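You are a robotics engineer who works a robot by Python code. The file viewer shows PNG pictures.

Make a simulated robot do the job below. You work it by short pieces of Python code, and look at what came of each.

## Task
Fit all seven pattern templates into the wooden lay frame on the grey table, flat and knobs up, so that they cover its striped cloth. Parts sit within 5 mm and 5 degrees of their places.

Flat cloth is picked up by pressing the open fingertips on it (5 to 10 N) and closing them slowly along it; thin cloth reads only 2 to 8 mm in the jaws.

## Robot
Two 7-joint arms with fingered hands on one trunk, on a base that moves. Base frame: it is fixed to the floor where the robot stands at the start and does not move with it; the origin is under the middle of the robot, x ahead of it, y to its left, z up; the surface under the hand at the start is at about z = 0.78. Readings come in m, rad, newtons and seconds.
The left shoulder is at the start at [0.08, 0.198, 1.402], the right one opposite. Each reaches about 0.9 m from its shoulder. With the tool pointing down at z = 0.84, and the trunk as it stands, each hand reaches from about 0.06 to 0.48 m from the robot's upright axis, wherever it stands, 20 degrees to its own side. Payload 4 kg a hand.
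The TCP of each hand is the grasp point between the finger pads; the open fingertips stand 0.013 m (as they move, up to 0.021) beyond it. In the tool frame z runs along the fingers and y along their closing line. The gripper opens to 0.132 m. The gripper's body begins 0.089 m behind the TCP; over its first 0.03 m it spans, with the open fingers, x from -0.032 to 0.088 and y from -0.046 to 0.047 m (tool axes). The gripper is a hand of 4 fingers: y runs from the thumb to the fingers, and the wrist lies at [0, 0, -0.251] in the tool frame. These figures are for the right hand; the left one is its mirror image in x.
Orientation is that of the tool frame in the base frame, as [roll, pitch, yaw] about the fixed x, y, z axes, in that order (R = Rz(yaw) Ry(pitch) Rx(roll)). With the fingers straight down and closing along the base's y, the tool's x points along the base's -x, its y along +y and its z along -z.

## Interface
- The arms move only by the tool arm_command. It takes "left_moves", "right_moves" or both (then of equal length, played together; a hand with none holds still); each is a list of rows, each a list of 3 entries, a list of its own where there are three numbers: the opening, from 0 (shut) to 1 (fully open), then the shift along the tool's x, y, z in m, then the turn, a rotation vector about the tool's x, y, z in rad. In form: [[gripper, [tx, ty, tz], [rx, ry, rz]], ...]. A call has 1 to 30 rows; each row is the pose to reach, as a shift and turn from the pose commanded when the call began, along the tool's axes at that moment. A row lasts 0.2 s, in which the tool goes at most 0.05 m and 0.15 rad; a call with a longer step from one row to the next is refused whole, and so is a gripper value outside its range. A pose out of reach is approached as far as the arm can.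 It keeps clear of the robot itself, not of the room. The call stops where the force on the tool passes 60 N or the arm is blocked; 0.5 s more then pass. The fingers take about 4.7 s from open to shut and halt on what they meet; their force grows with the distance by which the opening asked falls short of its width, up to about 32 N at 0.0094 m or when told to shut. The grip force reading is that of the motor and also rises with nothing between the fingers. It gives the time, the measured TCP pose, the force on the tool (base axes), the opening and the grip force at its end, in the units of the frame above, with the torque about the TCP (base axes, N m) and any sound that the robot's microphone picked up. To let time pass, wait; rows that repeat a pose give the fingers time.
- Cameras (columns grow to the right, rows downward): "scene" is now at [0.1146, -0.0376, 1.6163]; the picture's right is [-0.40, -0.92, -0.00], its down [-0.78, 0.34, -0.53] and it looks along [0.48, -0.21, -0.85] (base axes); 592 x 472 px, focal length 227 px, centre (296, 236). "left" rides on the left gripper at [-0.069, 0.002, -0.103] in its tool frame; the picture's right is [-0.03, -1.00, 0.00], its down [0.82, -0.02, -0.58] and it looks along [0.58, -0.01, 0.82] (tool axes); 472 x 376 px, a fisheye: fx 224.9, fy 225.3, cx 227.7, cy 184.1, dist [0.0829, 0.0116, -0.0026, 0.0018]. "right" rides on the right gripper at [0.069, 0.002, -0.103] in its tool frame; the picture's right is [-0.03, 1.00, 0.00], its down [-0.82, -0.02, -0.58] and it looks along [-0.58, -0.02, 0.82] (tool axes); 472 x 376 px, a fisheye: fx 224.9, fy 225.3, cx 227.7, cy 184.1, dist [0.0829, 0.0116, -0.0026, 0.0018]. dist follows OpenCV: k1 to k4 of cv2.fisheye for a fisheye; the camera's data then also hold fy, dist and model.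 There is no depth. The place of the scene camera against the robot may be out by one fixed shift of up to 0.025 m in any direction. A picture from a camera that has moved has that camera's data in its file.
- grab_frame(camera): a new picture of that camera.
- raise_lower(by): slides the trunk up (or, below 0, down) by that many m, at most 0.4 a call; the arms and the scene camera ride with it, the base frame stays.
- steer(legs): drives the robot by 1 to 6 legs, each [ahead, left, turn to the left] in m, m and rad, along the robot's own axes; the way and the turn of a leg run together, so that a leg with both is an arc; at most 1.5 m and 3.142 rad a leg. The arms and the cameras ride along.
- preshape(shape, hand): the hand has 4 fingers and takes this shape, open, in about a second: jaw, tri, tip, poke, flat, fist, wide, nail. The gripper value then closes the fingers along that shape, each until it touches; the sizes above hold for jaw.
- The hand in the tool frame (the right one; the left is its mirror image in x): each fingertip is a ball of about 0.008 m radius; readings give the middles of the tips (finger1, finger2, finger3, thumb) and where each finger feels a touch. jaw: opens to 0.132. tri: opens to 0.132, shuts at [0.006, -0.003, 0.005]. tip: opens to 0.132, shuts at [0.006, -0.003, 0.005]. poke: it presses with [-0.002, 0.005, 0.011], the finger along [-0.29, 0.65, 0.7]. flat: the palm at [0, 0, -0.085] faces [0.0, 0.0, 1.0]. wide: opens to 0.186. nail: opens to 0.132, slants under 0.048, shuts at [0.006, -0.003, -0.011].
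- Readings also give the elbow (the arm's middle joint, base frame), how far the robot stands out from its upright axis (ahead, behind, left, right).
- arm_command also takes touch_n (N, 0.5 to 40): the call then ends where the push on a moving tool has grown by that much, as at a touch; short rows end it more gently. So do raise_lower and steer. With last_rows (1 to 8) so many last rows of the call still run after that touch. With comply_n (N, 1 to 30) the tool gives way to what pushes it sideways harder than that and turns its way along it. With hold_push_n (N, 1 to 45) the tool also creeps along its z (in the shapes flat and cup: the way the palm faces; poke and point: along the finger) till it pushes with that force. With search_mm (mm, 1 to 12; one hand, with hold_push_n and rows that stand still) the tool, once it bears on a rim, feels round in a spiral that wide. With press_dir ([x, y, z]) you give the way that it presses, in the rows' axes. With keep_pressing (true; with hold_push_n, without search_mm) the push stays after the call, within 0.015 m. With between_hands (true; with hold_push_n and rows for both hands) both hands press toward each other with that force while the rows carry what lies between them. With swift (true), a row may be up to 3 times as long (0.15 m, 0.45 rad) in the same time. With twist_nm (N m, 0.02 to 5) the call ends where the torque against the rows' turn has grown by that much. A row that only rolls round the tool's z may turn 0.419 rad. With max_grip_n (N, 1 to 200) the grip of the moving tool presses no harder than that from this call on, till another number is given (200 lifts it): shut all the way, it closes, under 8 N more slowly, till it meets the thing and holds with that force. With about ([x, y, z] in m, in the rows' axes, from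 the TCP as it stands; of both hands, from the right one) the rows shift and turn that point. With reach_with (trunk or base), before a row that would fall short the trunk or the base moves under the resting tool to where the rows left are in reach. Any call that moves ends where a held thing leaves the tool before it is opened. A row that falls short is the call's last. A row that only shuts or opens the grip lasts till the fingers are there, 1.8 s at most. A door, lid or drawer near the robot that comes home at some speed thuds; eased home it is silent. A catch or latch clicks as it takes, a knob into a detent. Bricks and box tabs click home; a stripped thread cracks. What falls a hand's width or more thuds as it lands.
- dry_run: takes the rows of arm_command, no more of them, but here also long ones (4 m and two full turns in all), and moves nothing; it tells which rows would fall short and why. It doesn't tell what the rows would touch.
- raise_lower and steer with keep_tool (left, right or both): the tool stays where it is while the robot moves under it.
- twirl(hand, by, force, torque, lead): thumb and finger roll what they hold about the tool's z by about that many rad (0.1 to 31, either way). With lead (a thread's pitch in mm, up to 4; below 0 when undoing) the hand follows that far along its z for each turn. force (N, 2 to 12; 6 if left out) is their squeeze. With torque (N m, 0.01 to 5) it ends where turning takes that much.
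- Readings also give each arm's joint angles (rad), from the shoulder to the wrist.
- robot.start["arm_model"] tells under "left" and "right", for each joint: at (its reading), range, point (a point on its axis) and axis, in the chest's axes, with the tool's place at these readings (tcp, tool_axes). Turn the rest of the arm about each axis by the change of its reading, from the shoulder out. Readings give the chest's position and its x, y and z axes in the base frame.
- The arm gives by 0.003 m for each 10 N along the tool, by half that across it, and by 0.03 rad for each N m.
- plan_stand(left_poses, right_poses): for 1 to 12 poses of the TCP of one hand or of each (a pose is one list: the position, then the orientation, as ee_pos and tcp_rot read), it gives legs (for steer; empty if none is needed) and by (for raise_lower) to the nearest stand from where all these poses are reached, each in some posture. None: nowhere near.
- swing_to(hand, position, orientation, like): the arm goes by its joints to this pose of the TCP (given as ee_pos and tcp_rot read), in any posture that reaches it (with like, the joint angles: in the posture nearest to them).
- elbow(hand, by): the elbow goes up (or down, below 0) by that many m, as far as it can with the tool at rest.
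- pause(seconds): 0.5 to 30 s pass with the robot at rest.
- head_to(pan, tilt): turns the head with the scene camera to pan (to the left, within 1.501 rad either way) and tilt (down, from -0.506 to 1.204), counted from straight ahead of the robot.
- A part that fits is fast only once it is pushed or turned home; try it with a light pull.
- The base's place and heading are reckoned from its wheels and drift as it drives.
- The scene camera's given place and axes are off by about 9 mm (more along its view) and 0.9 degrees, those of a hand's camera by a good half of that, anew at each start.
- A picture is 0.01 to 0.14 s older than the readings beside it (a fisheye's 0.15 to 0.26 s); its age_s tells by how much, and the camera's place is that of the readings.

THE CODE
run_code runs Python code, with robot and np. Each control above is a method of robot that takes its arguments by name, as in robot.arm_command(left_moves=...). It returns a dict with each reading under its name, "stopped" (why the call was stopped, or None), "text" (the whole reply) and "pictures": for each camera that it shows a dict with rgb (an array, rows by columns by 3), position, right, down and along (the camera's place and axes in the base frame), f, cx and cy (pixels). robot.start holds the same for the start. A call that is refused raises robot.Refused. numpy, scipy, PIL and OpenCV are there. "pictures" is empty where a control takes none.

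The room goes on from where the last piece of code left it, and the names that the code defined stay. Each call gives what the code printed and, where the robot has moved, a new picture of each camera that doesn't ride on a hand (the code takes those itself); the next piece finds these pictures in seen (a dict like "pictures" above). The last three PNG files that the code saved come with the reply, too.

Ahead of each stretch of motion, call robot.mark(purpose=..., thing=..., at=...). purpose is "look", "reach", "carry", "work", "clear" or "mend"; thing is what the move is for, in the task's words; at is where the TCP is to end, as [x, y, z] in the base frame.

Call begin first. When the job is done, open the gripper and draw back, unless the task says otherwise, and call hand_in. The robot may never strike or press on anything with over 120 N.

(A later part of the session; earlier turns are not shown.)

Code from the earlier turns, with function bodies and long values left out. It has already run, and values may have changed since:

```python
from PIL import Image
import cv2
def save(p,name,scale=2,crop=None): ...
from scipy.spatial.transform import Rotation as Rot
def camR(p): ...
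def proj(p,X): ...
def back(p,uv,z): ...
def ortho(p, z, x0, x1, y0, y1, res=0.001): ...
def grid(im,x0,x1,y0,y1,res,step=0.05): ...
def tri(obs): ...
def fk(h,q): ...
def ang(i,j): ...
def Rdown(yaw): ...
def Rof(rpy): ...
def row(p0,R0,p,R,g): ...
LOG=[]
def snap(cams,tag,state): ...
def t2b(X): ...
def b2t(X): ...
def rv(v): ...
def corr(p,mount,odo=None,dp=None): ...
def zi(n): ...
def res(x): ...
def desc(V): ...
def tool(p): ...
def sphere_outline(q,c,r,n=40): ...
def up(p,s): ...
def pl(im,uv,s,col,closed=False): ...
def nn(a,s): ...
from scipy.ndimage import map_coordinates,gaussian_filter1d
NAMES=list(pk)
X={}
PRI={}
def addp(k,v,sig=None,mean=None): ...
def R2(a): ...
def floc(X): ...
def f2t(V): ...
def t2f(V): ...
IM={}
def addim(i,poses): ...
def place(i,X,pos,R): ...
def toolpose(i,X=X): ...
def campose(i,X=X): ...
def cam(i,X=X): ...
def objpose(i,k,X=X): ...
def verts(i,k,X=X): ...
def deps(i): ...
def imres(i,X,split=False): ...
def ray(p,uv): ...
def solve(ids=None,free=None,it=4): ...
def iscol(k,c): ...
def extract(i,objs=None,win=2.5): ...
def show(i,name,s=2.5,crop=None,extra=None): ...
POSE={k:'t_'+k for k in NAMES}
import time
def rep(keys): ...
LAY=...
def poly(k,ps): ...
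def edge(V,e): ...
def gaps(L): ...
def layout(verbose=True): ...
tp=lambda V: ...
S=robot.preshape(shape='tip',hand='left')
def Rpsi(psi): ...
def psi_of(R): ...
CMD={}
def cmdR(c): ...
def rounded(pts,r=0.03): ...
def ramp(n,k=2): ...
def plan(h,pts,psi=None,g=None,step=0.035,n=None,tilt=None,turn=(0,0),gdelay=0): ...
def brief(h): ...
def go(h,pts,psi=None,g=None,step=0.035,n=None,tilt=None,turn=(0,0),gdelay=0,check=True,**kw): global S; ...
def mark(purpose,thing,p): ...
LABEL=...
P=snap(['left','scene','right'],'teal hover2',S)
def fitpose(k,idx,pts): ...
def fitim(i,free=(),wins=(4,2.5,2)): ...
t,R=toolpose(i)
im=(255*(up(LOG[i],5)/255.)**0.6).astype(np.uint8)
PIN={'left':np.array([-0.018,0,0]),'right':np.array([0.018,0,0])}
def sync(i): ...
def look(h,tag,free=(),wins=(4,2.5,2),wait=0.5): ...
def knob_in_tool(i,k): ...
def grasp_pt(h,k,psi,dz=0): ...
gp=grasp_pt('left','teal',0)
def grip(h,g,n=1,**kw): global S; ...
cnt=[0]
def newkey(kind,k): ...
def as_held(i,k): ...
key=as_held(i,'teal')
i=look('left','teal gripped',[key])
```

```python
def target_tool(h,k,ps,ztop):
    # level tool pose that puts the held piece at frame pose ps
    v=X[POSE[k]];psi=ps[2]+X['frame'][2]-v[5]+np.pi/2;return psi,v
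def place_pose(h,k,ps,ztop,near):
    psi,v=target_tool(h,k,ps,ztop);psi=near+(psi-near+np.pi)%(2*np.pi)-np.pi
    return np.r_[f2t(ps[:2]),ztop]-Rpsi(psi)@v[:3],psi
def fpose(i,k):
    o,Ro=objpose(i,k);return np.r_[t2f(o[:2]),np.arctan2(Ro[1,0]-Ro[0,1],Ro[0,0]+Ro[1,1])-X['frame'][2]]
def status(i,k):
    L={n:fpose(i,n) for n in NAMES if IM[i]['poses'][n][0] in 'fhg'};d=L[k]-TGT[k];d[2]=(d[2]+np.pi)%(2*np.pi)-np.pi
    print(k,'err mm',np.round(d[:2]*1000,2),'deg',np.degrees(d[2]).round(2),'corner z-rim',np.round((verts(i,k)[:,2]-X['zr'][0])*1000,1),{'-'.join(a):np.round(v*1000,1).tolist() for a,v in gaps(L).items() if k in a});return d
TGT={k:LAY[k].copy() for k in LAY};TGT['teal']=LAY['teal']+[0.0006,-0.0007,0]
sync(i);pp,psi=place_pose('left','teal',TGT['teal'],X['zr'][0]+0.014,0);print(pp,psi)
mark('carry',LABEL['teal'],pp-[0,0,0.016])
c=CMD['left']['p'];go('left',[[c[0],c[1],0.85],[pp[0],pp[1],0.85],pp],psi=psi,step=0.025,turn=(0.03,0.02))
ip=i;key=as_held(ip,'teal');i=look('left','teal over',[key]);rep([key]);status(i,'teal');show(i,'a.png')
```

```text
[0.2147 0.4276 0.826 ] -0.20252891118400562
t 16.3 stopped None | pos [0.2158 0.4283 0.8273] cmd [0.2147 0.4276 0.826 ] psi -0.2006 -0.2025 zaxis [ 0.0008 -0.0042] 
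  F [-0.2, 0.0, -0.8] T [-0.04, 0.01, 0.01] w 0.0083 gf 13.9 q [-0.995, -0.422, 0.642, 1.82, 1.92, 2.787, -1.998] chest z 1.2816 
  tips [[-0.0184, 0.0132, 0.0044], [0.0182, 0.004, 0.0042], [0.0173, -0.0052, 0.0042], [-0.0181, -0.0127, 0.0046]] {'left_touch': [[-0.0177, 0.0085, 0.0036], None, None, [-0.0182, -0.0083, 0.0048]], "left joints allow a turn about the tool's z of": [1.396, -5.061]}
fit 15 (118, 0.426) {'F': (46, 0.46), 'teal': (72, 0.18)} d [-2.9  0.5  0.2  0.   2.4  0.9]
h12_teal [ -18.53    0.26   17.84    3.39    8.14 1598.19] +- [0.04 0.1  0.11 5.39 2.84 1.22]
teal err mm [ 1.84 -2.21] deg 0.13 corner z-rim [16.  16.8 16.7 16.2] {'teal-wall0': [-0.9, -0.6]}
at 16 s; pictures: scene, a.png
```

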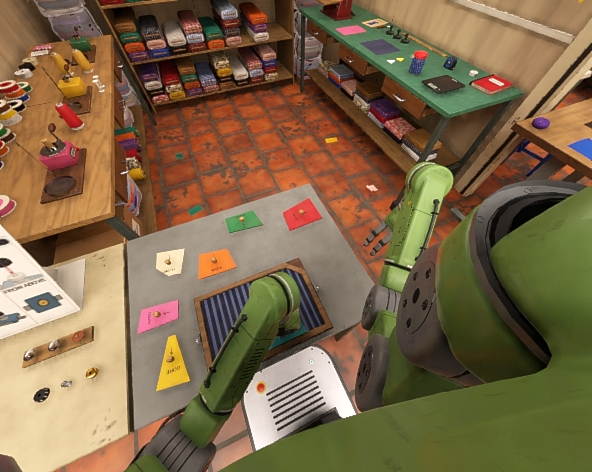

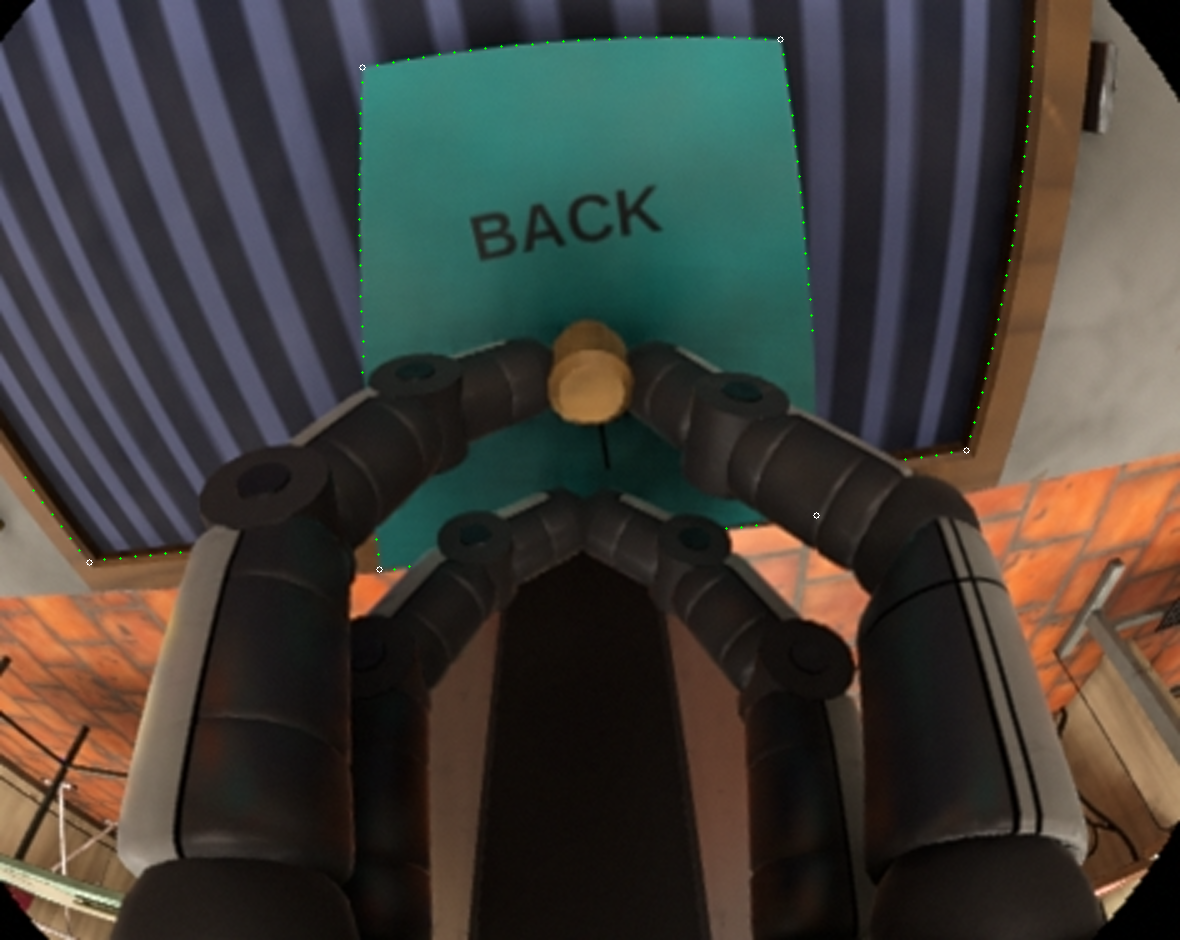

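```python
_addim=addim
def addim(i,poses):
    _addim(i,poses);addp('d_%d'%i,np.zeros(6),[0.001]*3+[0.002]*3)
for j in IM: PRI['d_%d'%j]=(np.zeros(6),np.array([0.001]*3+[0.002]*3))
print(solve());rep(['m_left','k_left','b_left','zp','zr','hk','frame',key]+['d_%d'%j for j in IM]);layout(False);status(i,'teal')
def fortho(i,u0,u1,v0,v1,z,res=0.0002,gam=0.7):
    U,V=np.meshgrid(np.arange(u0,u1,res),np.arange(v1,v0,-res));G=f2t(np.stack([U,V],-1));uv=proj(cam(i),np.dstack([G,np.full(U.shape,z)])).astype(np.float32)
    o=cv2.remap(np.array(LOG[i]['rgb']).astype(np.uint8),uv[...,0],uv[...,1],cv2.INTER_CUBIC);return (255*(o/255.)**gam).astype(np.uint8)
def withF(o,u0,v1,res):
    o=o.copy();V=floc(X)
    for e in range(5):
        for t in np.linspace(0,1,60):
            a=V[e]+t*(V[(e+1)%5]-V[e]);cv2.circle(o,(int(round((a[0]-u0)/res)),int(round((v1-a[1])/res))),1,(0,255,0),-1)
    return o
Image.fromarray(np.hstack([withF(fortho(j,0.27,0.35,-0.025,0.12,X['zr'][0]),0.27,0.12,0.0002) for j in (15,2,4)])).save('a.png')
print(t2f(campose(15)[0][:2]),campose(15)[0][2])
```

```text
(1578, 0.276)
m_left [-3.11 -4.42  8.82 -1.08 -1.63  3.82] +- [0.41 0.35 0.49 1.92 2.14 1.72]
k_left [-0.1  -0.3   1.09] +- [1.43 1.99 1.79]
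b_left [-0.36 -0.1 ] +- [0.25 0.26]
zp [786.26] +- [0.59]
zr [793.78] +- [0.58]
hk [17.97] +- [0.37]
frame [  8.96 391.49 -14.41 323.03 212.83  40.73  41.09] +- [0.89 0.98 2.13 0.65 0.45 0.45 0.46]
h12_teal [ -18.49   -0.1    17.55    2.59    8.83 1598.82] +- [0.43 0.39 0.45 6.03 3.66 2.34]
d_1 [-0.12 -0.55  0.23 -1.18 -0.96  0.34] +- [0.84 0.84 0.61 1.45 1.53 1.6 ]
d_2 [ 0.21  0.42 -0.52 -0.47 -0.17  0.12] +- [0.85 0.84 0.68 1.42 1.57 1.6 ]
d_4 [-0.39  0.51 -0.64 -0.31  2.08  0.39] +- [0.54 0.54 0.52 1.17 1.21 0.95]
d_7 [ 1.41 -0.95  0.12 -0.69  2.81 -0.24] +- [0.45 0.46 0.4  1.05 1.07 0.93]
d_5 [ 0.14  0.41 -0.44 -0.64  0.5   0.27] +- [0.77 0.76 0.72 1.47 1.53 1.5 ]
d_8 [-0.14 -0.09  1.13  1.14 -1.32 -0.24] +- [0.8  0.78 0.76 1.54 1.66 1.61]
d_10 [ 1.02 -0.43 -0.19 -0.45 -1.93 -1.51] +- [0.44 0.43 0.4  1.1  1.19 0.96]
d_13 [ 0.33  0.09  0.49  0.29 -1.16  0.07] +- [0.46 0.44 0.41 1.15 1.3  1.1 ]
d_14 [-0.39  0.41 -0.09  1.4  -0.85 -0.09] +- [0.5  0.45 0.45 1.22 1.63 1.38]
d_15 [-2.05  0.18 -0.1   0.37  0.13  1.  ] +- [0.64 0.67 0.46 1.53 1.56 1.39]
wall gap, piece gap [1.9465 0.6149] rms 0.29127198597556814
teal err mm [ 1.66 -3.31] deg 0.31 corner z-rim [15.5 16.1 16.3 16. ] {'teal-wall0': [-1.7, -1.4]}
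[0.215 0.106] 0.9202457731063797
at 16 s; pictures: a.png
```

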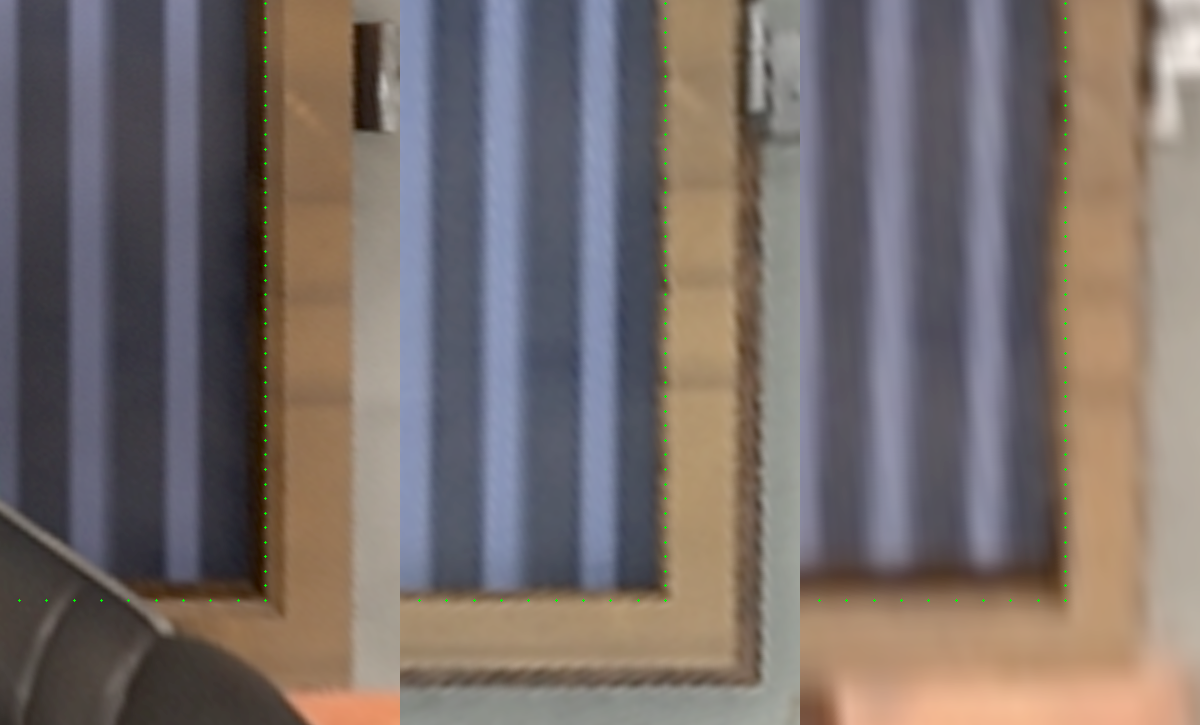

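```python
rowsim=[]
for j,e,t0_,t1_ in ((15,1,0.1,0.55),(15,0,0.93,0.98),(15,0,0.05,0.2),(15,4,0.7,0.95),(10,1,0.5,0.95),(10,3,0.02,0.25),(10,2,0.1,0.9),(14,3,0.15,0.4),(7,1,0.3,0.95),(7,3,0.05,0.5),(7,0,0.4,0.95),(2,1,0.1,0.45),(2,0,0.6,0.95),(2,3,0.05,0.35),(1,4,0.05,0.35),(1,3,0.5,0.95),(5,1,0.1,0.45)):
    A,B,t,n=edge(floc(X),e);q=cam(j);ss,tt=np.meshgrid(np.arange(-0.015,0.035,0.00005),np.linspace(t0_,t1_,120))
    G=f2t(A+tt[...,None]*(B-A)+ss[...,None]*n);uv=proj(q,np.dstack([G,np.full(ss.shape,X['zr'][0])])).astype(np.float32)
    o=cv2.remap(np.array(LOG[j]['rgb']).astype(np.float32),uv[...,0],uv[...,1],cv2.INTER_CUBIC).mean(0).clip(0,255)
    o=np.repeat((255*(o/255)**0.7).astype(np.uint8)[None],50,0).copy();o[:6,::100]=255;o[:3,::20]=255;o[:14,300]=(0,255,0)
    sl=((t2f(q['position'][:2])-A)@n)/(q['position'][2]-X['zr'][0])
    cv2.putText(o,'im%d e%d sl%.2f'%(j,e,sl),(2,40),0,0.5,(255,255,0),1);rowsim.append(o)
Image.fromarray(np.vstack(rowsim)).save('a.png')
```

```text
at 16 s; pictures: a.png
```

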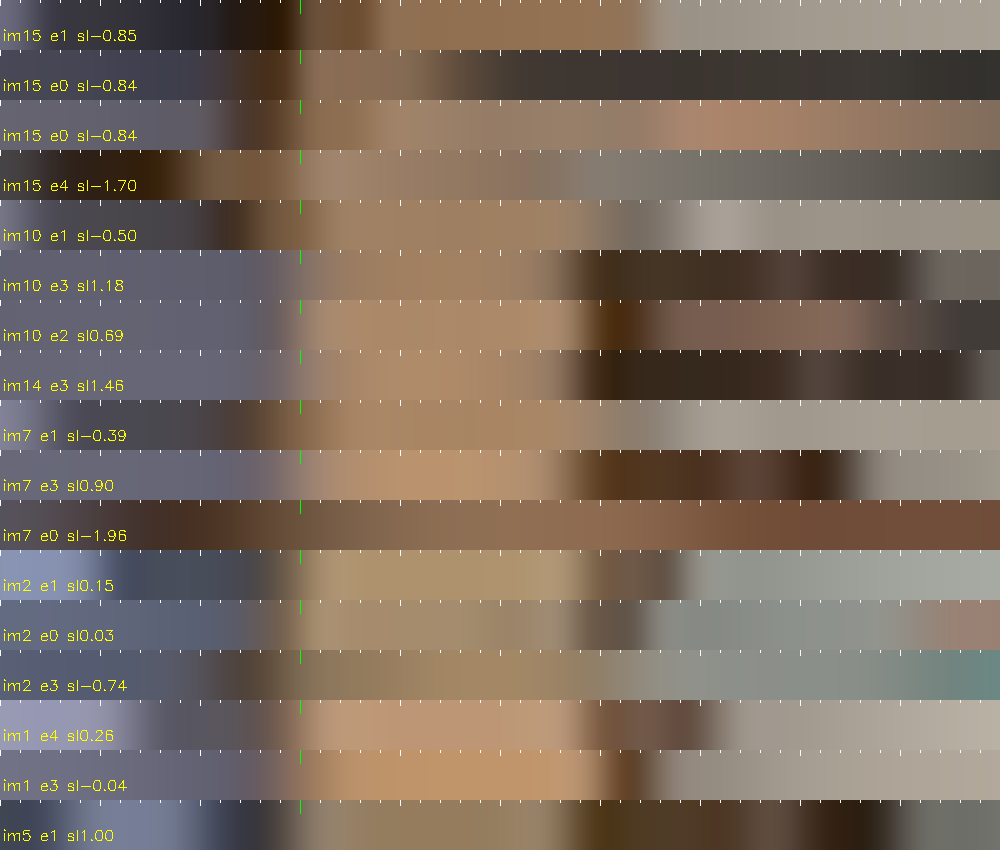

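```python
addp('rim',[0.0017,0.0025,0.015],[0.0003,0.0004,0.0003])
addp('frame',[0.0096,0.3902,-0.0125,0.3215,0.211,0.040,0.0405])
def offpoly(V,o):
    T=np.roll(V,-1,0)-V;T/=np.linalg.norm(T,axis=1,keepdims=True);N=np.c_[T[:,1],-T[:,0]];Np=np.roll(N,1,0)
    return V+o*(N+Np)/(1+np.sum(N*Np,1))[:,None]
def verts(i,k,X=X):
    if k[0]=='F':
        c,hc,wo=X['rim'];o,dz={'F':(0,-hc),'FT':(c,0),'FO':(wo,0)}[k]
        V=offpoly(floc(X),o)@R2(X['frame'][2]).T+X['frame'][:2];return np.c_[V,np.full(5,X['zr'][0]+dz)]
    t,R=objpose(i,k,X);V=X['s_'+k].reshape(-1,2);return np.c_[V,np.zeros(len(V))]@R.T+t
def deps(i):
    I=IM[i];h=I['h'];d=['m_'+h,'k_'+h,'b_'+h,'d_%d'%i,'zp','zf','zr','hk','frame','rim']+(['odo'] if i<3 else [])
    for k in set(list(I['edges'])+[a for a,_ in I['pts']]):
        if k[0]!='F': d+=['s_'+k,I['poses'][k]]
    return d
def extract(i,objs=None,win=2.5):
    I=IM[i];q=cam(i);img=np.array(LOG[i]['rgb']).astype(float);Hh,Ww=img.shape[:2];ss=np.arange(-win-4.5,win+7.01,0.125)
    held=[k for k in I['poses'] if I['poses'][k][0]=='h'];hm=np.zeros((Hh,Ww),np.uint8)
    for k in held:
        for dz in (0,-0.005):
            V=verts(i,k)+[0,0,dz];cv2.fillPoly(hm,[np.round(proj(q,np.vstack([np.linspace(V[j],V[(j+1)%len(V)],12) for j in range(len(V))]))).astype(np.int32)],1)
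    hm=cv2.dilate(hm,np.ones((5,5),np.uint8))
    for k in (objs or ['F','FT','FO']+list(I['poses'])):
        V=verts(i,k);rows=[];isF=k[0]=='F'
        for e in range(len(V)):
            A,B=V[e],V[(e+1)%len(V)];tt=np.linspace(0,1,200);uv=proj(q,A+tt[:,None]*(B-A));L=np.r_[0,np.cumsum(np.hypot(*np.diff(uv,axis=0).T))]
            if L[-1]<9 or L[-1]>1500: continue
            n3=np.cross(B-A,[0,0,1]);n3/=np.linalg.norm(n3);sl=((q['position']-A)@n3)/(q['position'][2]-A[2])
            if k in('F','FT'): n3=-n3
            nch=max(1,int((L[-1]-6)/6));bd=np.linspace(3,L[-1]-3,nch+1)
            for a,b in zip(bd[:-1],bd[1:]):
                t=np.interp(np.linspace(a,b,7),L,tt);Pw=A+t[:,None]*(B-A);c=proj(q,Pw);m=c[3]
                if not(6<m[0]<Ww-7 and 6<m[1]<Hh-7) or np.hypot(m[0]-q['cx'],m[1]-q['cy'])>268: continue
                dv=Pw[3]-q['position']
                if -dv[2]/np.linalg.norm(dv)<0.36: continue
                if k not in held and hm[int(m[1]),int(m[0])]: continue
                tg=c[-1]-c[0];tg/=np.linalg.norm(tg);n=np.array([tg[1],-tg[0]]);ppm=n@(proj(q,Pw[3]+n3*0.001)-m)
                if ppm<0: n=-n;ppm=-ppm
                mode='auto';thr=13;wn=win;sg=1
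                if isF:
                    cw=(1.7-2.5*sl)*ppm
                    if k=='F':
                        if sl<-0.3 and cw>3 and -3.9*sl*ppm>1.5: mode='Y';thr=7;wn=min(win,cw*0.6)
                        elif -0.08<sl<0.6: mode='C';sg=1.3
                        else: continue
                    elif k=='FT':
                        if sl>0.7: mode='C'
                        elif cw>4: mode='Y';thr=6;wn=min(win,cw*0.45);sg=1.3
                        else: continue
                    else:
                        if ppm<0.45: continue
                        if (3+7*sl)*ppm>1.8 or e==2: mode='Y';thr=8
                        elif sl<-0.55 and e!=0: mode='C'
                        else: continue
                G=c[:,None,:]+ss[None,:,None]*n
                pr=np.stack([map_coordinates(img[...,j],[G[...,1],G[...,0]],order=1,mode='nearest').mean(0) for j in range(3)],-1)
                Y=pr@[.299,.587,.114];Cc=pr-Y[:,None];at=lambda v,s0,s1:v[(ss>=s0)&(ss<=s1)].mean(0)
                w=np.abs(ss)<=wn;gY=-gaussian_filter1d(Y,4,order=1)*8;j=np.argmax(np.where(w,gY,-1e9));typ=0;g=gY
                if mode=='Y' and gY[j]<thr: continue
                if mode=='C' or gY[j]<thr:
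                    ci=at(Cc,-win-3,-win-1)-at(Cc,win+1,win+3);ci/=np.linalg.norm(ci)+1e-9
                    g=-gaussian_filter1d(Cc@ci,7,order=1)*8;j=np.argmax(np.where(w,g,-1e9));typ=1
                    if g[j]<(7 if isF else 9): continue
                if abs(ss[j])>=wn-0.13: continue
                s0=ss[j]+0.125*0.5*(g[j-1]-g[j+1])/(g[j-1]-2*g[j]+g[j+1]-1e-9)
                cin=at(pr,s0-4,s0-2);cout=at(pr,s0+3,s0+5)
                if not iscol('F' if isF else k,cin*(1.3 if k=='F' else 1)): continue
                if k in('F','FT') and mode=='C' and cout[2]<cout[0]-3: continue
                if k=='FO' and mode=='C' and cout.mean()<95: continue
                if not isF and iscol(k,cout) and at(Y,s0+3,s0+5)>0.75*at(Y,s0-4,s0-2): continue
                rows.append([e,*(m+n*s0),sg*(0.35 if typ==0 else 0.55),typ])
        if len(rows)>=3: I['edges'][k]=np.array(rows)
        else: I['edges'].pop(k,None)
def show(i,name,s=2.5,crop=None,extra=None,gam=1):
    I=IM[i];q=cam(i);im=(255*(up(LOG[i],s)/255.)**gam).astype(np.uint8);rs=imres(i,X,True)
    for k in ['F','FT','FO']+list(I['poses']):
        for uv in (proj(q,verts(i,k)) if k!='F' else []):
            if np.all(np.abs(uv)<2000): cv2.circle(im,tuple(np.round((uv+.5)*s-.5).astype(int).tolist()),3,(255,255,255),1)
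        if k in I['edges']:
            for r_,E in zip(rs[k],I['edges'][k]): cv2.circle(im,tuple(np.round((E[1:3]+.5)*s-.5).astype(int).tolist()),1,(0,255,0) if abs(r_)<1.5 else (255,0,255),-1)
    for V in (extra or []):
        V=np.array(V);pl(im,proj(q,np.vstack([np.linspace(V[j],V[(j+1)%len(V)],20) for j in range(len(V))])),s,(255,255,255))
    if crop: im=im[int(crop[1]*s):int(crop[3]*s),int(crop[0]*s):int(crop[2]*s)]
    Image.fromarray(im).save(name)
for j in IM: IM[j]['edges'].pop('F',None)
X['d_15'][:]=0
solve(free=[k for k in X if k not in('frame','zr')])
for j in IM: extract(j,['FO'],win=3)
print(solve())
for _ in range(2):
    for j in IM: extract(j,win=2)
    print(solve())
rep(['m_left','k_left','b_left','zp','zr','hk','frame','rim',key]+['d_%d'%j for j in IM]);layout();status(i,'teal');show(15,'a.png')
for j in IM: print(j,{k:(len(v),round(float(np.median(v)),2)) for k,v in imres(j,X,True).items() if k[0]=='F'})
```

```text
(1425, 0.205)
(1738, 0.204)
(1737, 0.205)
m_left [-3.69 -4.51  8.75 -0.69  1.46  1.79] +- [0.41 0.37 0.49 1.99 2.13 1.68]
k_left [ 1.1  -0.2  -0.47] +- [1.42 2.03 1.77]
b_left [ 0.06 -0.01] +- [0.26 0.26]
zp [785.94] +- [0.59]
zr [794.78] +- [0.6]
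hk [17.8] +- [0.37]
frame [ 10.31 391.09 -11.84 321.51 211.48  40.22  40.19] +- [0.9  0.98 2.09 0.7  0.52 0.35 0.39]
rim [ 1.81  2.31 15.35] +- [0.11 0.13 0.1 ]
h12_teal [ -18.36    0.19   17.61    3.73    8.19 1599.6 ] +- [0.43 0.38 0.45 6.03 3.63 2.35]
d_1 [ 0.19 -0.17 -0.02 -0.88  0.04  0.1 ] +- [0.85 0.86 0.68 1.54 1.79 1.61]
d_2 [-0.14  0.04 -0.12 -0.22  0.17  0.37] +- [0.85 0.85 0.69 1.43 1.58 1.6 ]
d_4 [-0.53  0.21 -0.77  0.67  1.17 -0.08] +- [0.66 0.56 0.53 1.23 1.57 0.97]
d_7 [ 0.59 -1.16  0.16  0.09 -0.53 -0.6 ] +- [0.49 0.46 0.4  1.07 1.34 0.95]
d_5 [ 0.26  0.28 -0.44 -1.28  0.52  0.56] +- [0.78 0.75 0.73 1.48 1.52 1.49]
d_8 [-0.11 -0.42  0.98  0.81 -1.36 -0.54] +- [0.78 0.78 0.72 1.55 1.63 1.61]
d_10 [ 0.87 -0.24 -0.23 -1.81 -1.34 -0.54] +- [0.45 0.44 0.4  1.21 1.23 1.02]
d_13 [0.04 0.14 0.13 0.28 1.27 0.62] +- [0.47 0.44 0.42 1.16 1.34 1.11]
d_14 [-0.87  0.51 -0.05 -0.39  0.1   0.6 ] +- [0.51 0.45 0.45 1.29 1.66 1.45]
d_15 [-0.31  0.82  0.36  1.62 -0.9  -0.08] +- [0.66 0.67 0.48 1.47 1.54 1.36]
wall gap, piece gap [1.4321 0.7169] rms 0.2554615824448109
red [52.  68.6] -91.07
yellow [129.2  63.7] 182.8
teal [206.9  59.2] -9.35
pink [288.9  56.6] -82.8
green [ 61.8 171.7] 1.79
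orange [177.8 167.3] 183.6
cream [277.3 162.9] 187.52
('red', 'wall0') [1.9 1.6]
('red', 'wall4') [1.5 1.6]
('yellow', 'wall0') [1.4 1.1]
('teal', 'wall0') [1.5 1.5]
('pink', 'wall0') [1.3 1.2]
('pink', 'wall1') [1.5 1.6]
('green', 'wall4') [0.6 1.9]
('green', 'wall3') [2.3 1.3]
('orange', 'wall3') [1.3 1.1]
('cream', 'wall3') [1.5 1.2]
('cream', 'wall2') [1.2 1.5]
('cream', 'wall1') [1.4 1.3]
('red', 'yellow') [0.7 0.8]
('yellow', 'teal') [0.8 0.8]
('teal', 'pink') [0.8 0.7]
('green', 'orange') [0.7 0.5]
('orange', 'cream') [0.6 0.5]
('red', 'green') [1.2 0.9]
('yellow', 'green') [0.8 0.8]
('yellow', 'orange') [0.4 0.6]
('teal', 'orange') [0.7 0.8]
('teal', 'cream') [0.7 0.7]
('pink', 'cream') [0.6 0.5]
teal err mm [-1.21 -1.98] deg 0.14 corner z-rim [14.9 15.5 15.6 15.3] {'teal-wall0': [-0.3, -0.1]}
1 {'FO': (30, 0.08), 'F': (45, -0.05)}
2 {'FO': (56, 0.05), 'F': (48, 0.05)}
4 {'FO': (29, -0.05), 'F': (25, -0.06)}
7 {'FO': (31, 0.09), 'F': (4, -0.38), 'FT': (21, 0.03)}
5 {'FO': (20, 0.18), 'F': (3, 0.06), 'FT': (18, -0.32)}
8 {'FO': (3, -0.02)}
10 {'FO': (38, -0.04), 'FT': (19, -0.02)}
13 {'FO': (32, -0.04), 'FT': (28, 0.02)}
14 {'FO': (28, 0.08), 'FT': (22, -0.13)}
15 {'FO': (27, -0.07), 'F': (45, 0.01), 'FT': (25, 0.08)}
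at 16 s; pictures: a.png
```

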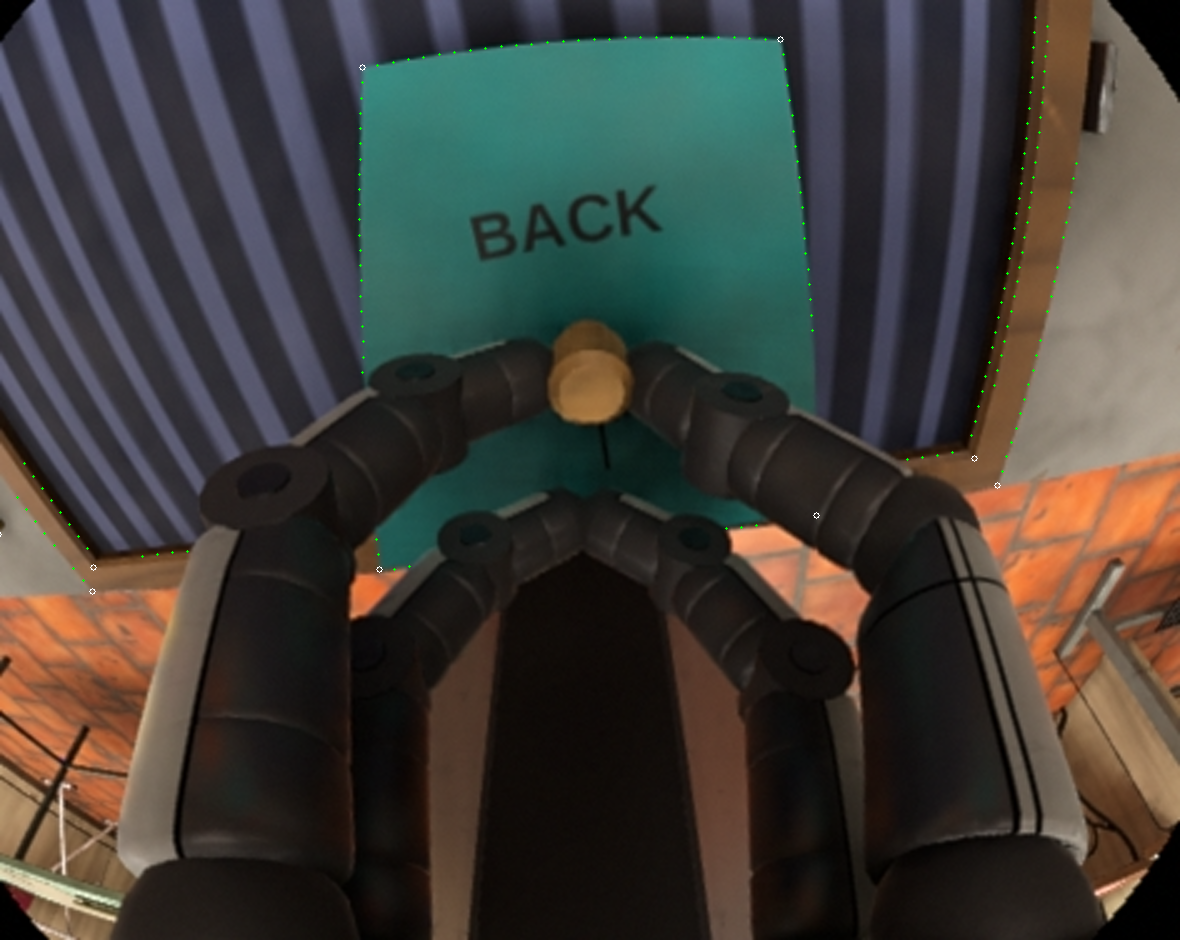

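```python
def nudge(h,i,k,ztop,off=(0,0),n=None,step=0.006,**kw):
    d=fpose(i,k)-TGT[k];d[2]=(d[2]+np.pi)%(2*np.pi)-np.pi;d[:2]-=off;o,_=objpose(i,k);t,_=toolpose(i);sync(i)
    on=np.r_[o[:2]-R2(X['frame'][2])@d[:2],ztop]
    go(h,[on+rv([0,0,-d[2]])@(t-o)],psi=CMD[h]['psi']-d[2],step=step,n=n,**kw)
def relook(h,k,tag,**kw):
    global i
    key=as_held(i,k);i=look(h,tag,[key],**kw);rep([key]);return status(i,k)
TGT={k:LAY[k].copy() for k in LAY};TGT['teal']=LAY['teal']+[0.0004,-0.0008,0]
nudge('left',i,'teal',X['zr'][0]-0.0005,off=(0,0.0003))
relook('left','teal','teal in');show(i,'a.png')
```

```text
t 18.2 stopped None | pos [0.2159 0.4296 0.8115] cmd [0.2148 0.4295 0.812 ] psi -0.2046 -0.2043 zaxis [ 0.0023 -0.0066] 
  F [-0.2, -0.2, 3.3] T [-0.01, -0.03, 0.03] w 0.0083 gf 13.7 q [-0.99, -0.421, 0.604, 1.803, 2.059, 2.63, -1.866] chest z 1.2845 
  tips [[-0.0184, 0.0132, 0.0044], [0.0182, 0.004, 0.0042], [0.0173, -0.0052, 0.0042], [-0.0181, -0.0127, 0.0046]] {'left_touch': [[-0.0185, 0.008, 0.0036], None, None, [-0.0176, -0.0086, 0.0042]], "left joints allow a turn about the tool's z of": [1.396, -5.061]}
fit 16 (180, 0.23) {'F': (45, 0.14), 'FT': (35, 0.06), 'FO': (25, 0.23), 'teal': (75, 0.22)} d [ 0.9  0.2 -1.1 -0.8  2.2  2. ]
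h13_teal [ -18.25    0.11   17.59    3.32    4.9  1601.3 ] +- [0.04 0.09 0.1  5.24 2.62 1.03]
teal err mm [ 0.03 -0.28] deg 0.19 corner z-rim [-1.2 -0.4 -0.6 -1.1] {'teal-wall0': [0.2, 0.6]}
at 18 s; pictures: scene, a.png
```

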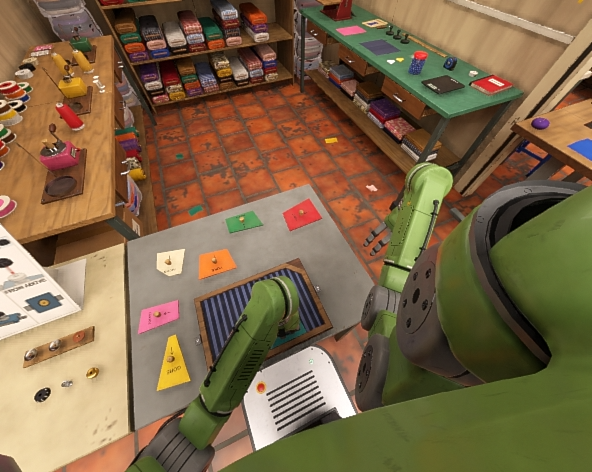

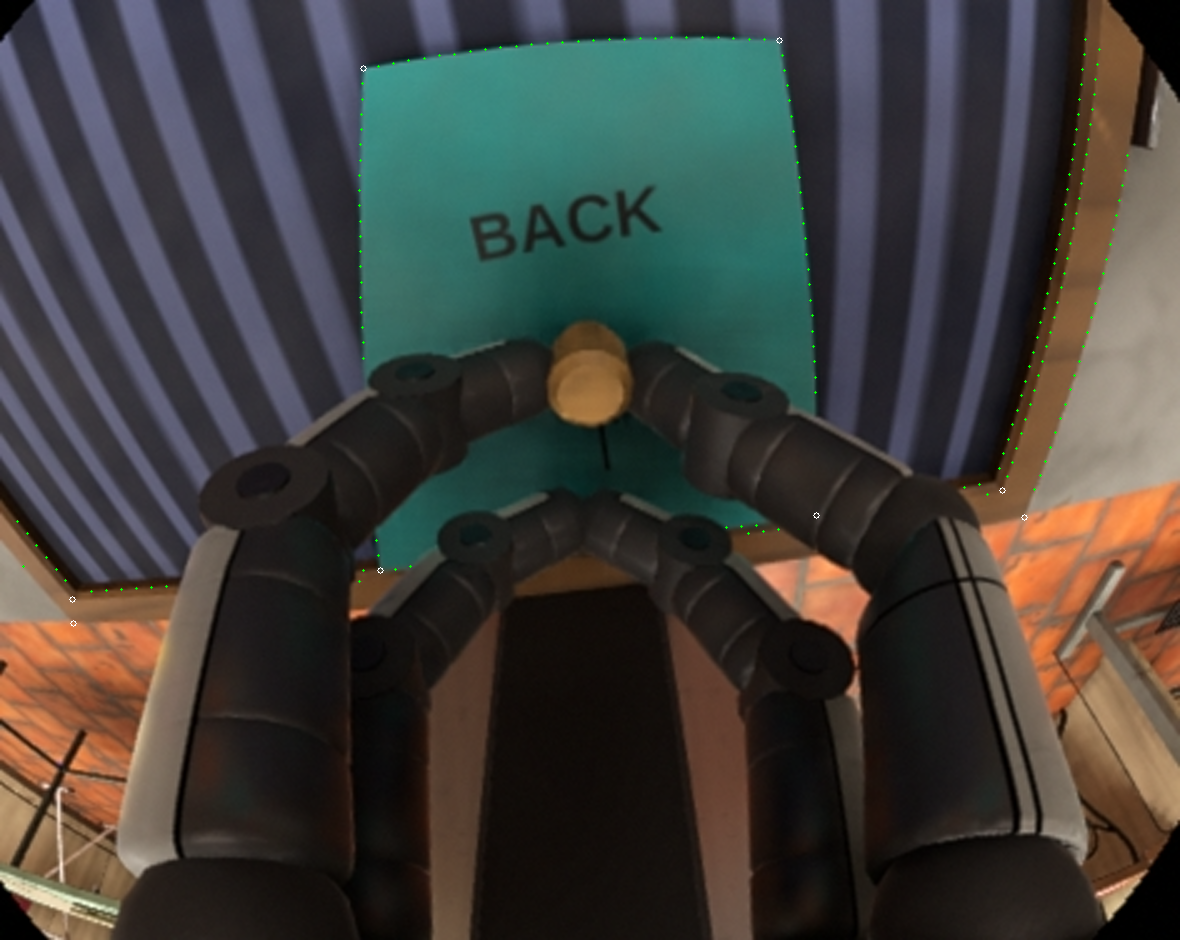

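```python
def as_placed(i,k):
    o,Ro=objpose(i,k);key=newkey('f',k);addp(key,[o[0],o[1],np.arctan2(Ro[1,0]-Ro[0,1],Ro[0,0]+Ro[1,1])],[0.003,0.003,0.05]);POSE[k]=key;return key
X['zf'][0]=X['zr'][0]-0.0008
def release(h,k):
    global i
    mark('clear',LABEL[k],CMD[h]['p']);grip(h,0.23)
    key=as_placed(i,k);i=look(h,k+' released',[key]);status(i,k)
release('left','teal')
def approach(h,k,psi,zt=0.85,via=()):
    global i
    gp=grasp_pt(h,k,psi);mark('reach',LABEL[k],gp);c=CMD[h]['p']
    go(h,[[c[0],c[1],zt],*via,[gp[0],gp[1],zt],gp+[0,0,0.028]],psi=psi,g=0.23,step=0.035,turn=(0.025,0.01))
    i=look(h,k+' hover');print(knob_in_tool(i,k))
sync(i);approach('left','pink',1.457);show(i,'a.png')
```

```text
t 19.3 stopped None | pos [0.2148 0.4285 0.8097] cmd [0.2148 0.4295 0.812 ] psi -0.2046 -0.2043 zaxis [ 0.0003 -0.0062] 
  F [0.3, -0.7, 0.2] T [-0.03, -0.01, -0.01] w 0.0302 gf 0.1 q [-0.99, -0.419, 0.6, 1.803, 2.061, 2.627, -1.864] chest z 1.2844 
  tips [[-0.0176, 0.0241, 0.0045], [0.018, 0.0212, 0.0046], [0.0184, -0.021, 0.0052], [-0.0178, -0.0241, 0.0053]] {'left_mean force': [0.08, 0.04, 1.24], 'right_mean force': [0.12, 0.02, 0.02], "left joints allow a turn about the tool's z of": [1.396, -5.061]}
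fit 17 (185, 0.208) {'F': (44, 0.1), 'FT': (36, 0.12), 'FO': (25, 0.14), 'teal': (80, 0.21)} d [ 0.5  1.  -0.8 -0.2  0.   0.6]
teal err mm [ 0.01 -0.24] deg 0.18 corner z-rim [-0.8 -0.8 -0.8 -0.8] {'teal-wall0': [0.3, 0.6]}
t 22.8 stopped None | pos [-0.0923  0.612   0.8325] cmd [-0.0923  0.6121  0.8317] psi 1.4556 1.457 zaxis [ 0.0018 -0.0018] 
  F [0.3, 0.1, -0.1] T [0.0, 0.0, 0.0] w 0.0299 gf 0.0 q [0.185, -0.227, 0.599, 1.669, 1.918, 2.789, -1.522] chest z 1.284 
  tips [[-0.0177, 0.0229, 0.0063], [0.0192, 0.023, 0.0049], [0.0178, -0.0232, 0.0045], [-0.0176, -0.023, 0.0055]] {"left joints allow a turn about the tool's z of": [1.92, -4.538]}
fit 18 (188, 0.541) {'F': (10, 0.32), 'FT': (11, 0.51), 'FO': (28, 0.39), 'yellow': (36, 0.35), 'pink': (58, 0.18), 'cream': (31, 0.6), 'orange': (14, 0.28)} d [ 0.   2.2 -1.5 -2.3 -0.9  0.8]
[-0.0175 -0.0009  0.0332]
at 23 s; pictures: scene, a.png
```

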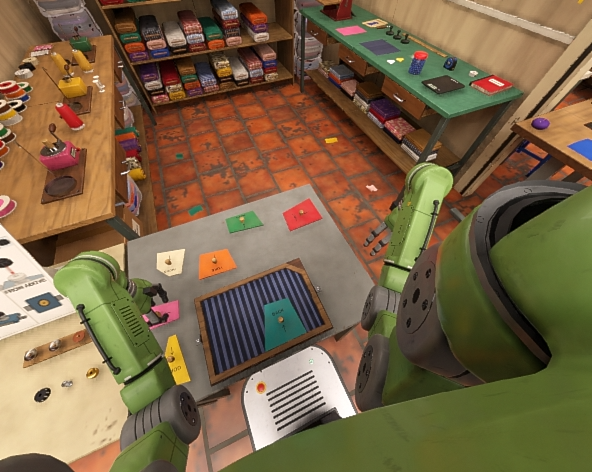

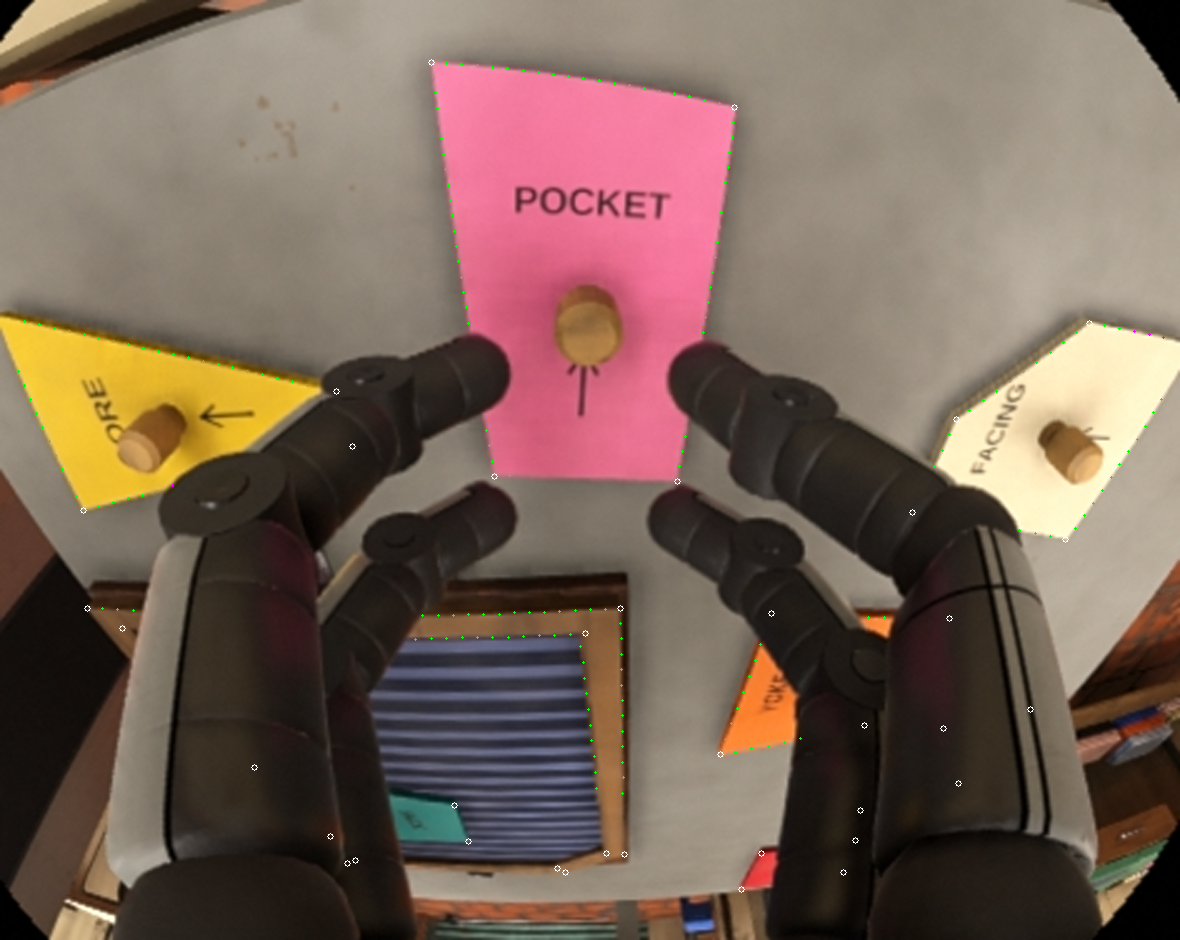

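```python
def click(i,k,uv): IM[i]['pts'].append((k,(np.array(uv)+.5)/2.5-.5))
click(i,'pink',(588,334));click(i,'yellow',(138,453));click(i,'cream',(1084,465))
print(solve());print(knob_in_tool(i,'pink'))
def take(h,k):
    global i
    sync(i);gp=grasp_pt(h,k,CMD[h]['psi']);go(h,[gp],step=0.012)
    i=look(h,k+' at');e=knob_in_tool(i,k)-PIN[h]-[0,0,0.005];print('knob offset',np.round(e*1000,1))
    r=imres(i,X,True).get(k,[9])
    if abs(e[0])<0.0013 and abs(e[1])<0.002 and abs(e[2])<0.002 and len(r)>35 and np.median(np.abs(r))<1:
        grip(h,0,max_grip_n=14);key=as_held(i,k);i=look(h,k+' gripped',[key]);rep([key]);return True
    print('NOT GRIPPED');return False
take('left','pink');show(i,'a.png')
```

```text
(2296, 0.205)
[-0.0177 -0.0005  0.033 ]
t 24.1 stopped None | pos [-0.0918  0.6124  0.8021] cmd [-0.0914  0.6119  0.8042] psi 1.4556 1.457 zaxis [ 0.0036 -0.004 ] 
  F [0.4, -0.3, 0.5] T [0.0, 0.01, 0.01] w 0.0299 gf 0.0 q [0.183, -0.157, 0.421, 1.717, 2.066, 2.62, -1.372] chest z 1.2839 
  tips [[-0.0177, 0.0229, 0.0063], [0.0192, 0.023, 0.0049], [0.0178, -0.0232, 0.0045], [-0.0176, -0.023, 0.0055]] {"left joints allow a turn about the tool's z of": [1.92, -4.363]}
fit 19 (150, 0.183) {'F': (7, 0.11), 'FT': (13, 0.13), 'FO': (26, 0.17), 'yellow': (28, 0.09), 'pink': (50, 0.12), 'cream': (19, 0.13), 'orange': (7, 0.09)} d [ 0.3 -0.2  1.6  0.  -0.4 -1.1]
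knob offset [-0.6  0.3  0.7]
t 26.0 stopped None | pos [-0.092   0.6124  0.8022] cmd [-0.0914  0.6119  0.8042] psi 1.4556 1.457 zaxis [ 0.0018 -0.0018] 
  F [0.3, 0.6, 0.0] T [-0.02, 0.02, -0.01] w 0.0099 gf 7.8 q [0.183, -0.159, 0.421, 1.719, 2.066, 2.618, -1.372] chest z 1.2839 
  tips [[-0.0183, 0.0115, 0.0051], [0.018, 0.0053, 0.0037], [0.0179, -0.006, 0.0045], [-0.0185, -0.0152, 0.0042]] {'left_mean force': [0.05, 0.02, -0.09], 'left_touch': [[-0.0187, 0.0059, 0.0045], None, None, [-0.0197, -0.0095, 0.0055]], 'right_mean force': [0.03, 0.1, -0.2], "left joints allow a turn about the tool's z of": [1.92, -4.363]}
fit 20 (137, 0.192) {'F': (6, 0.18), 'FT': (11, 0.18), 'FO': (24, 0.16), 'yellow': (31, 0.14), 'pink': (40, 0.1), 'cream': (22, 0.1), 'orange': (3, 0.2)} d [ 0.4 -0.4 -0.3 -0.   0.  -0.3]
h15_pink [-19.48  -0.78  18.71   1.89   8.17 110.09] +- [ 0.29  0.87  2.89 47.63 18.45  3.24]
at 26 s; pictures: scene, a.png
```

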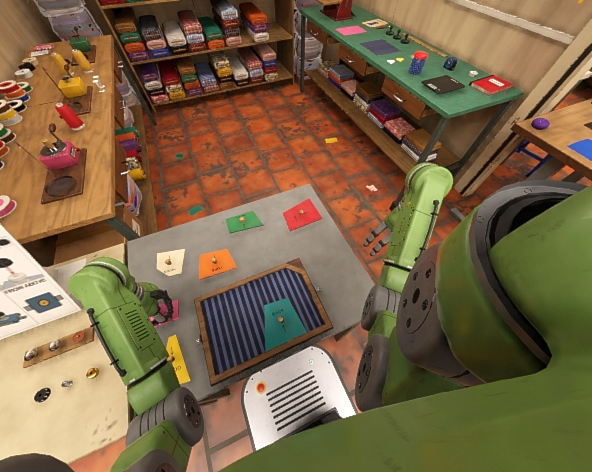

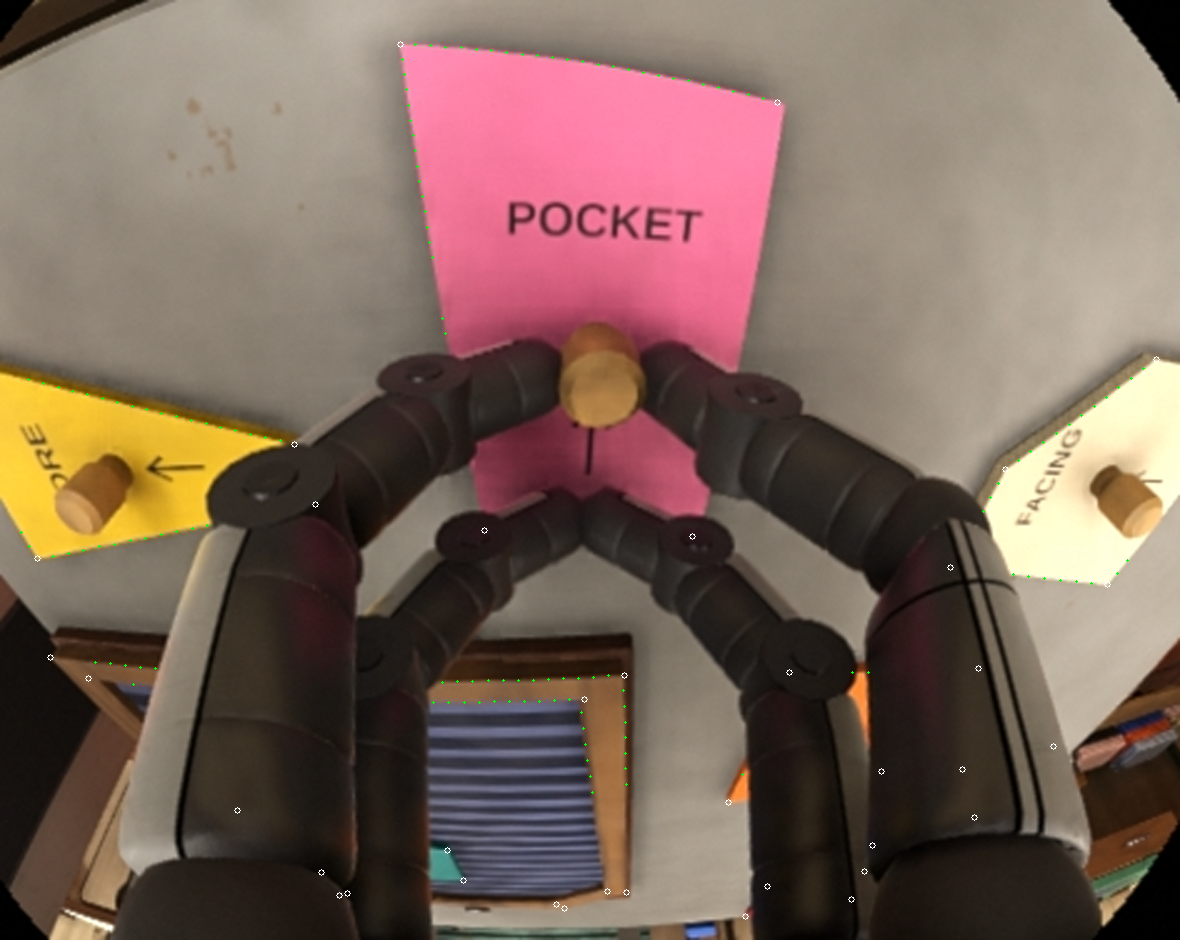

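```python
key=POSE['pink'];X[key][:]=PRI[key][0];X[key][1]=-0.0018;PRI[key]=(X[key].copy(),np.array([0.003,0.003,0.0006,0.008,0.008,0.05]))
fitim(i,[key],(6,4,2));rep([key]);show(i,'a.png')
```

```text
fit 20 (152, 0.225) {'F': (6, 0.18), 'FT': (11, 0.18), 'FO': (24, 0.16), 'yellow': (31, 0.14), 'pink': (55, 0.16), 'cream': (22, 0.1), 'orange': (3, 0.2)} d [ 0.4 -0.4 -0.3 -0.   0.  -0.3]
h15_pink [-19.26  -1.43  16.6    1.54  10.39 110.82] +- [0.04 0.11 0.21 7.87 5.61 1.51]
at 26 s; pictures: a.png
```

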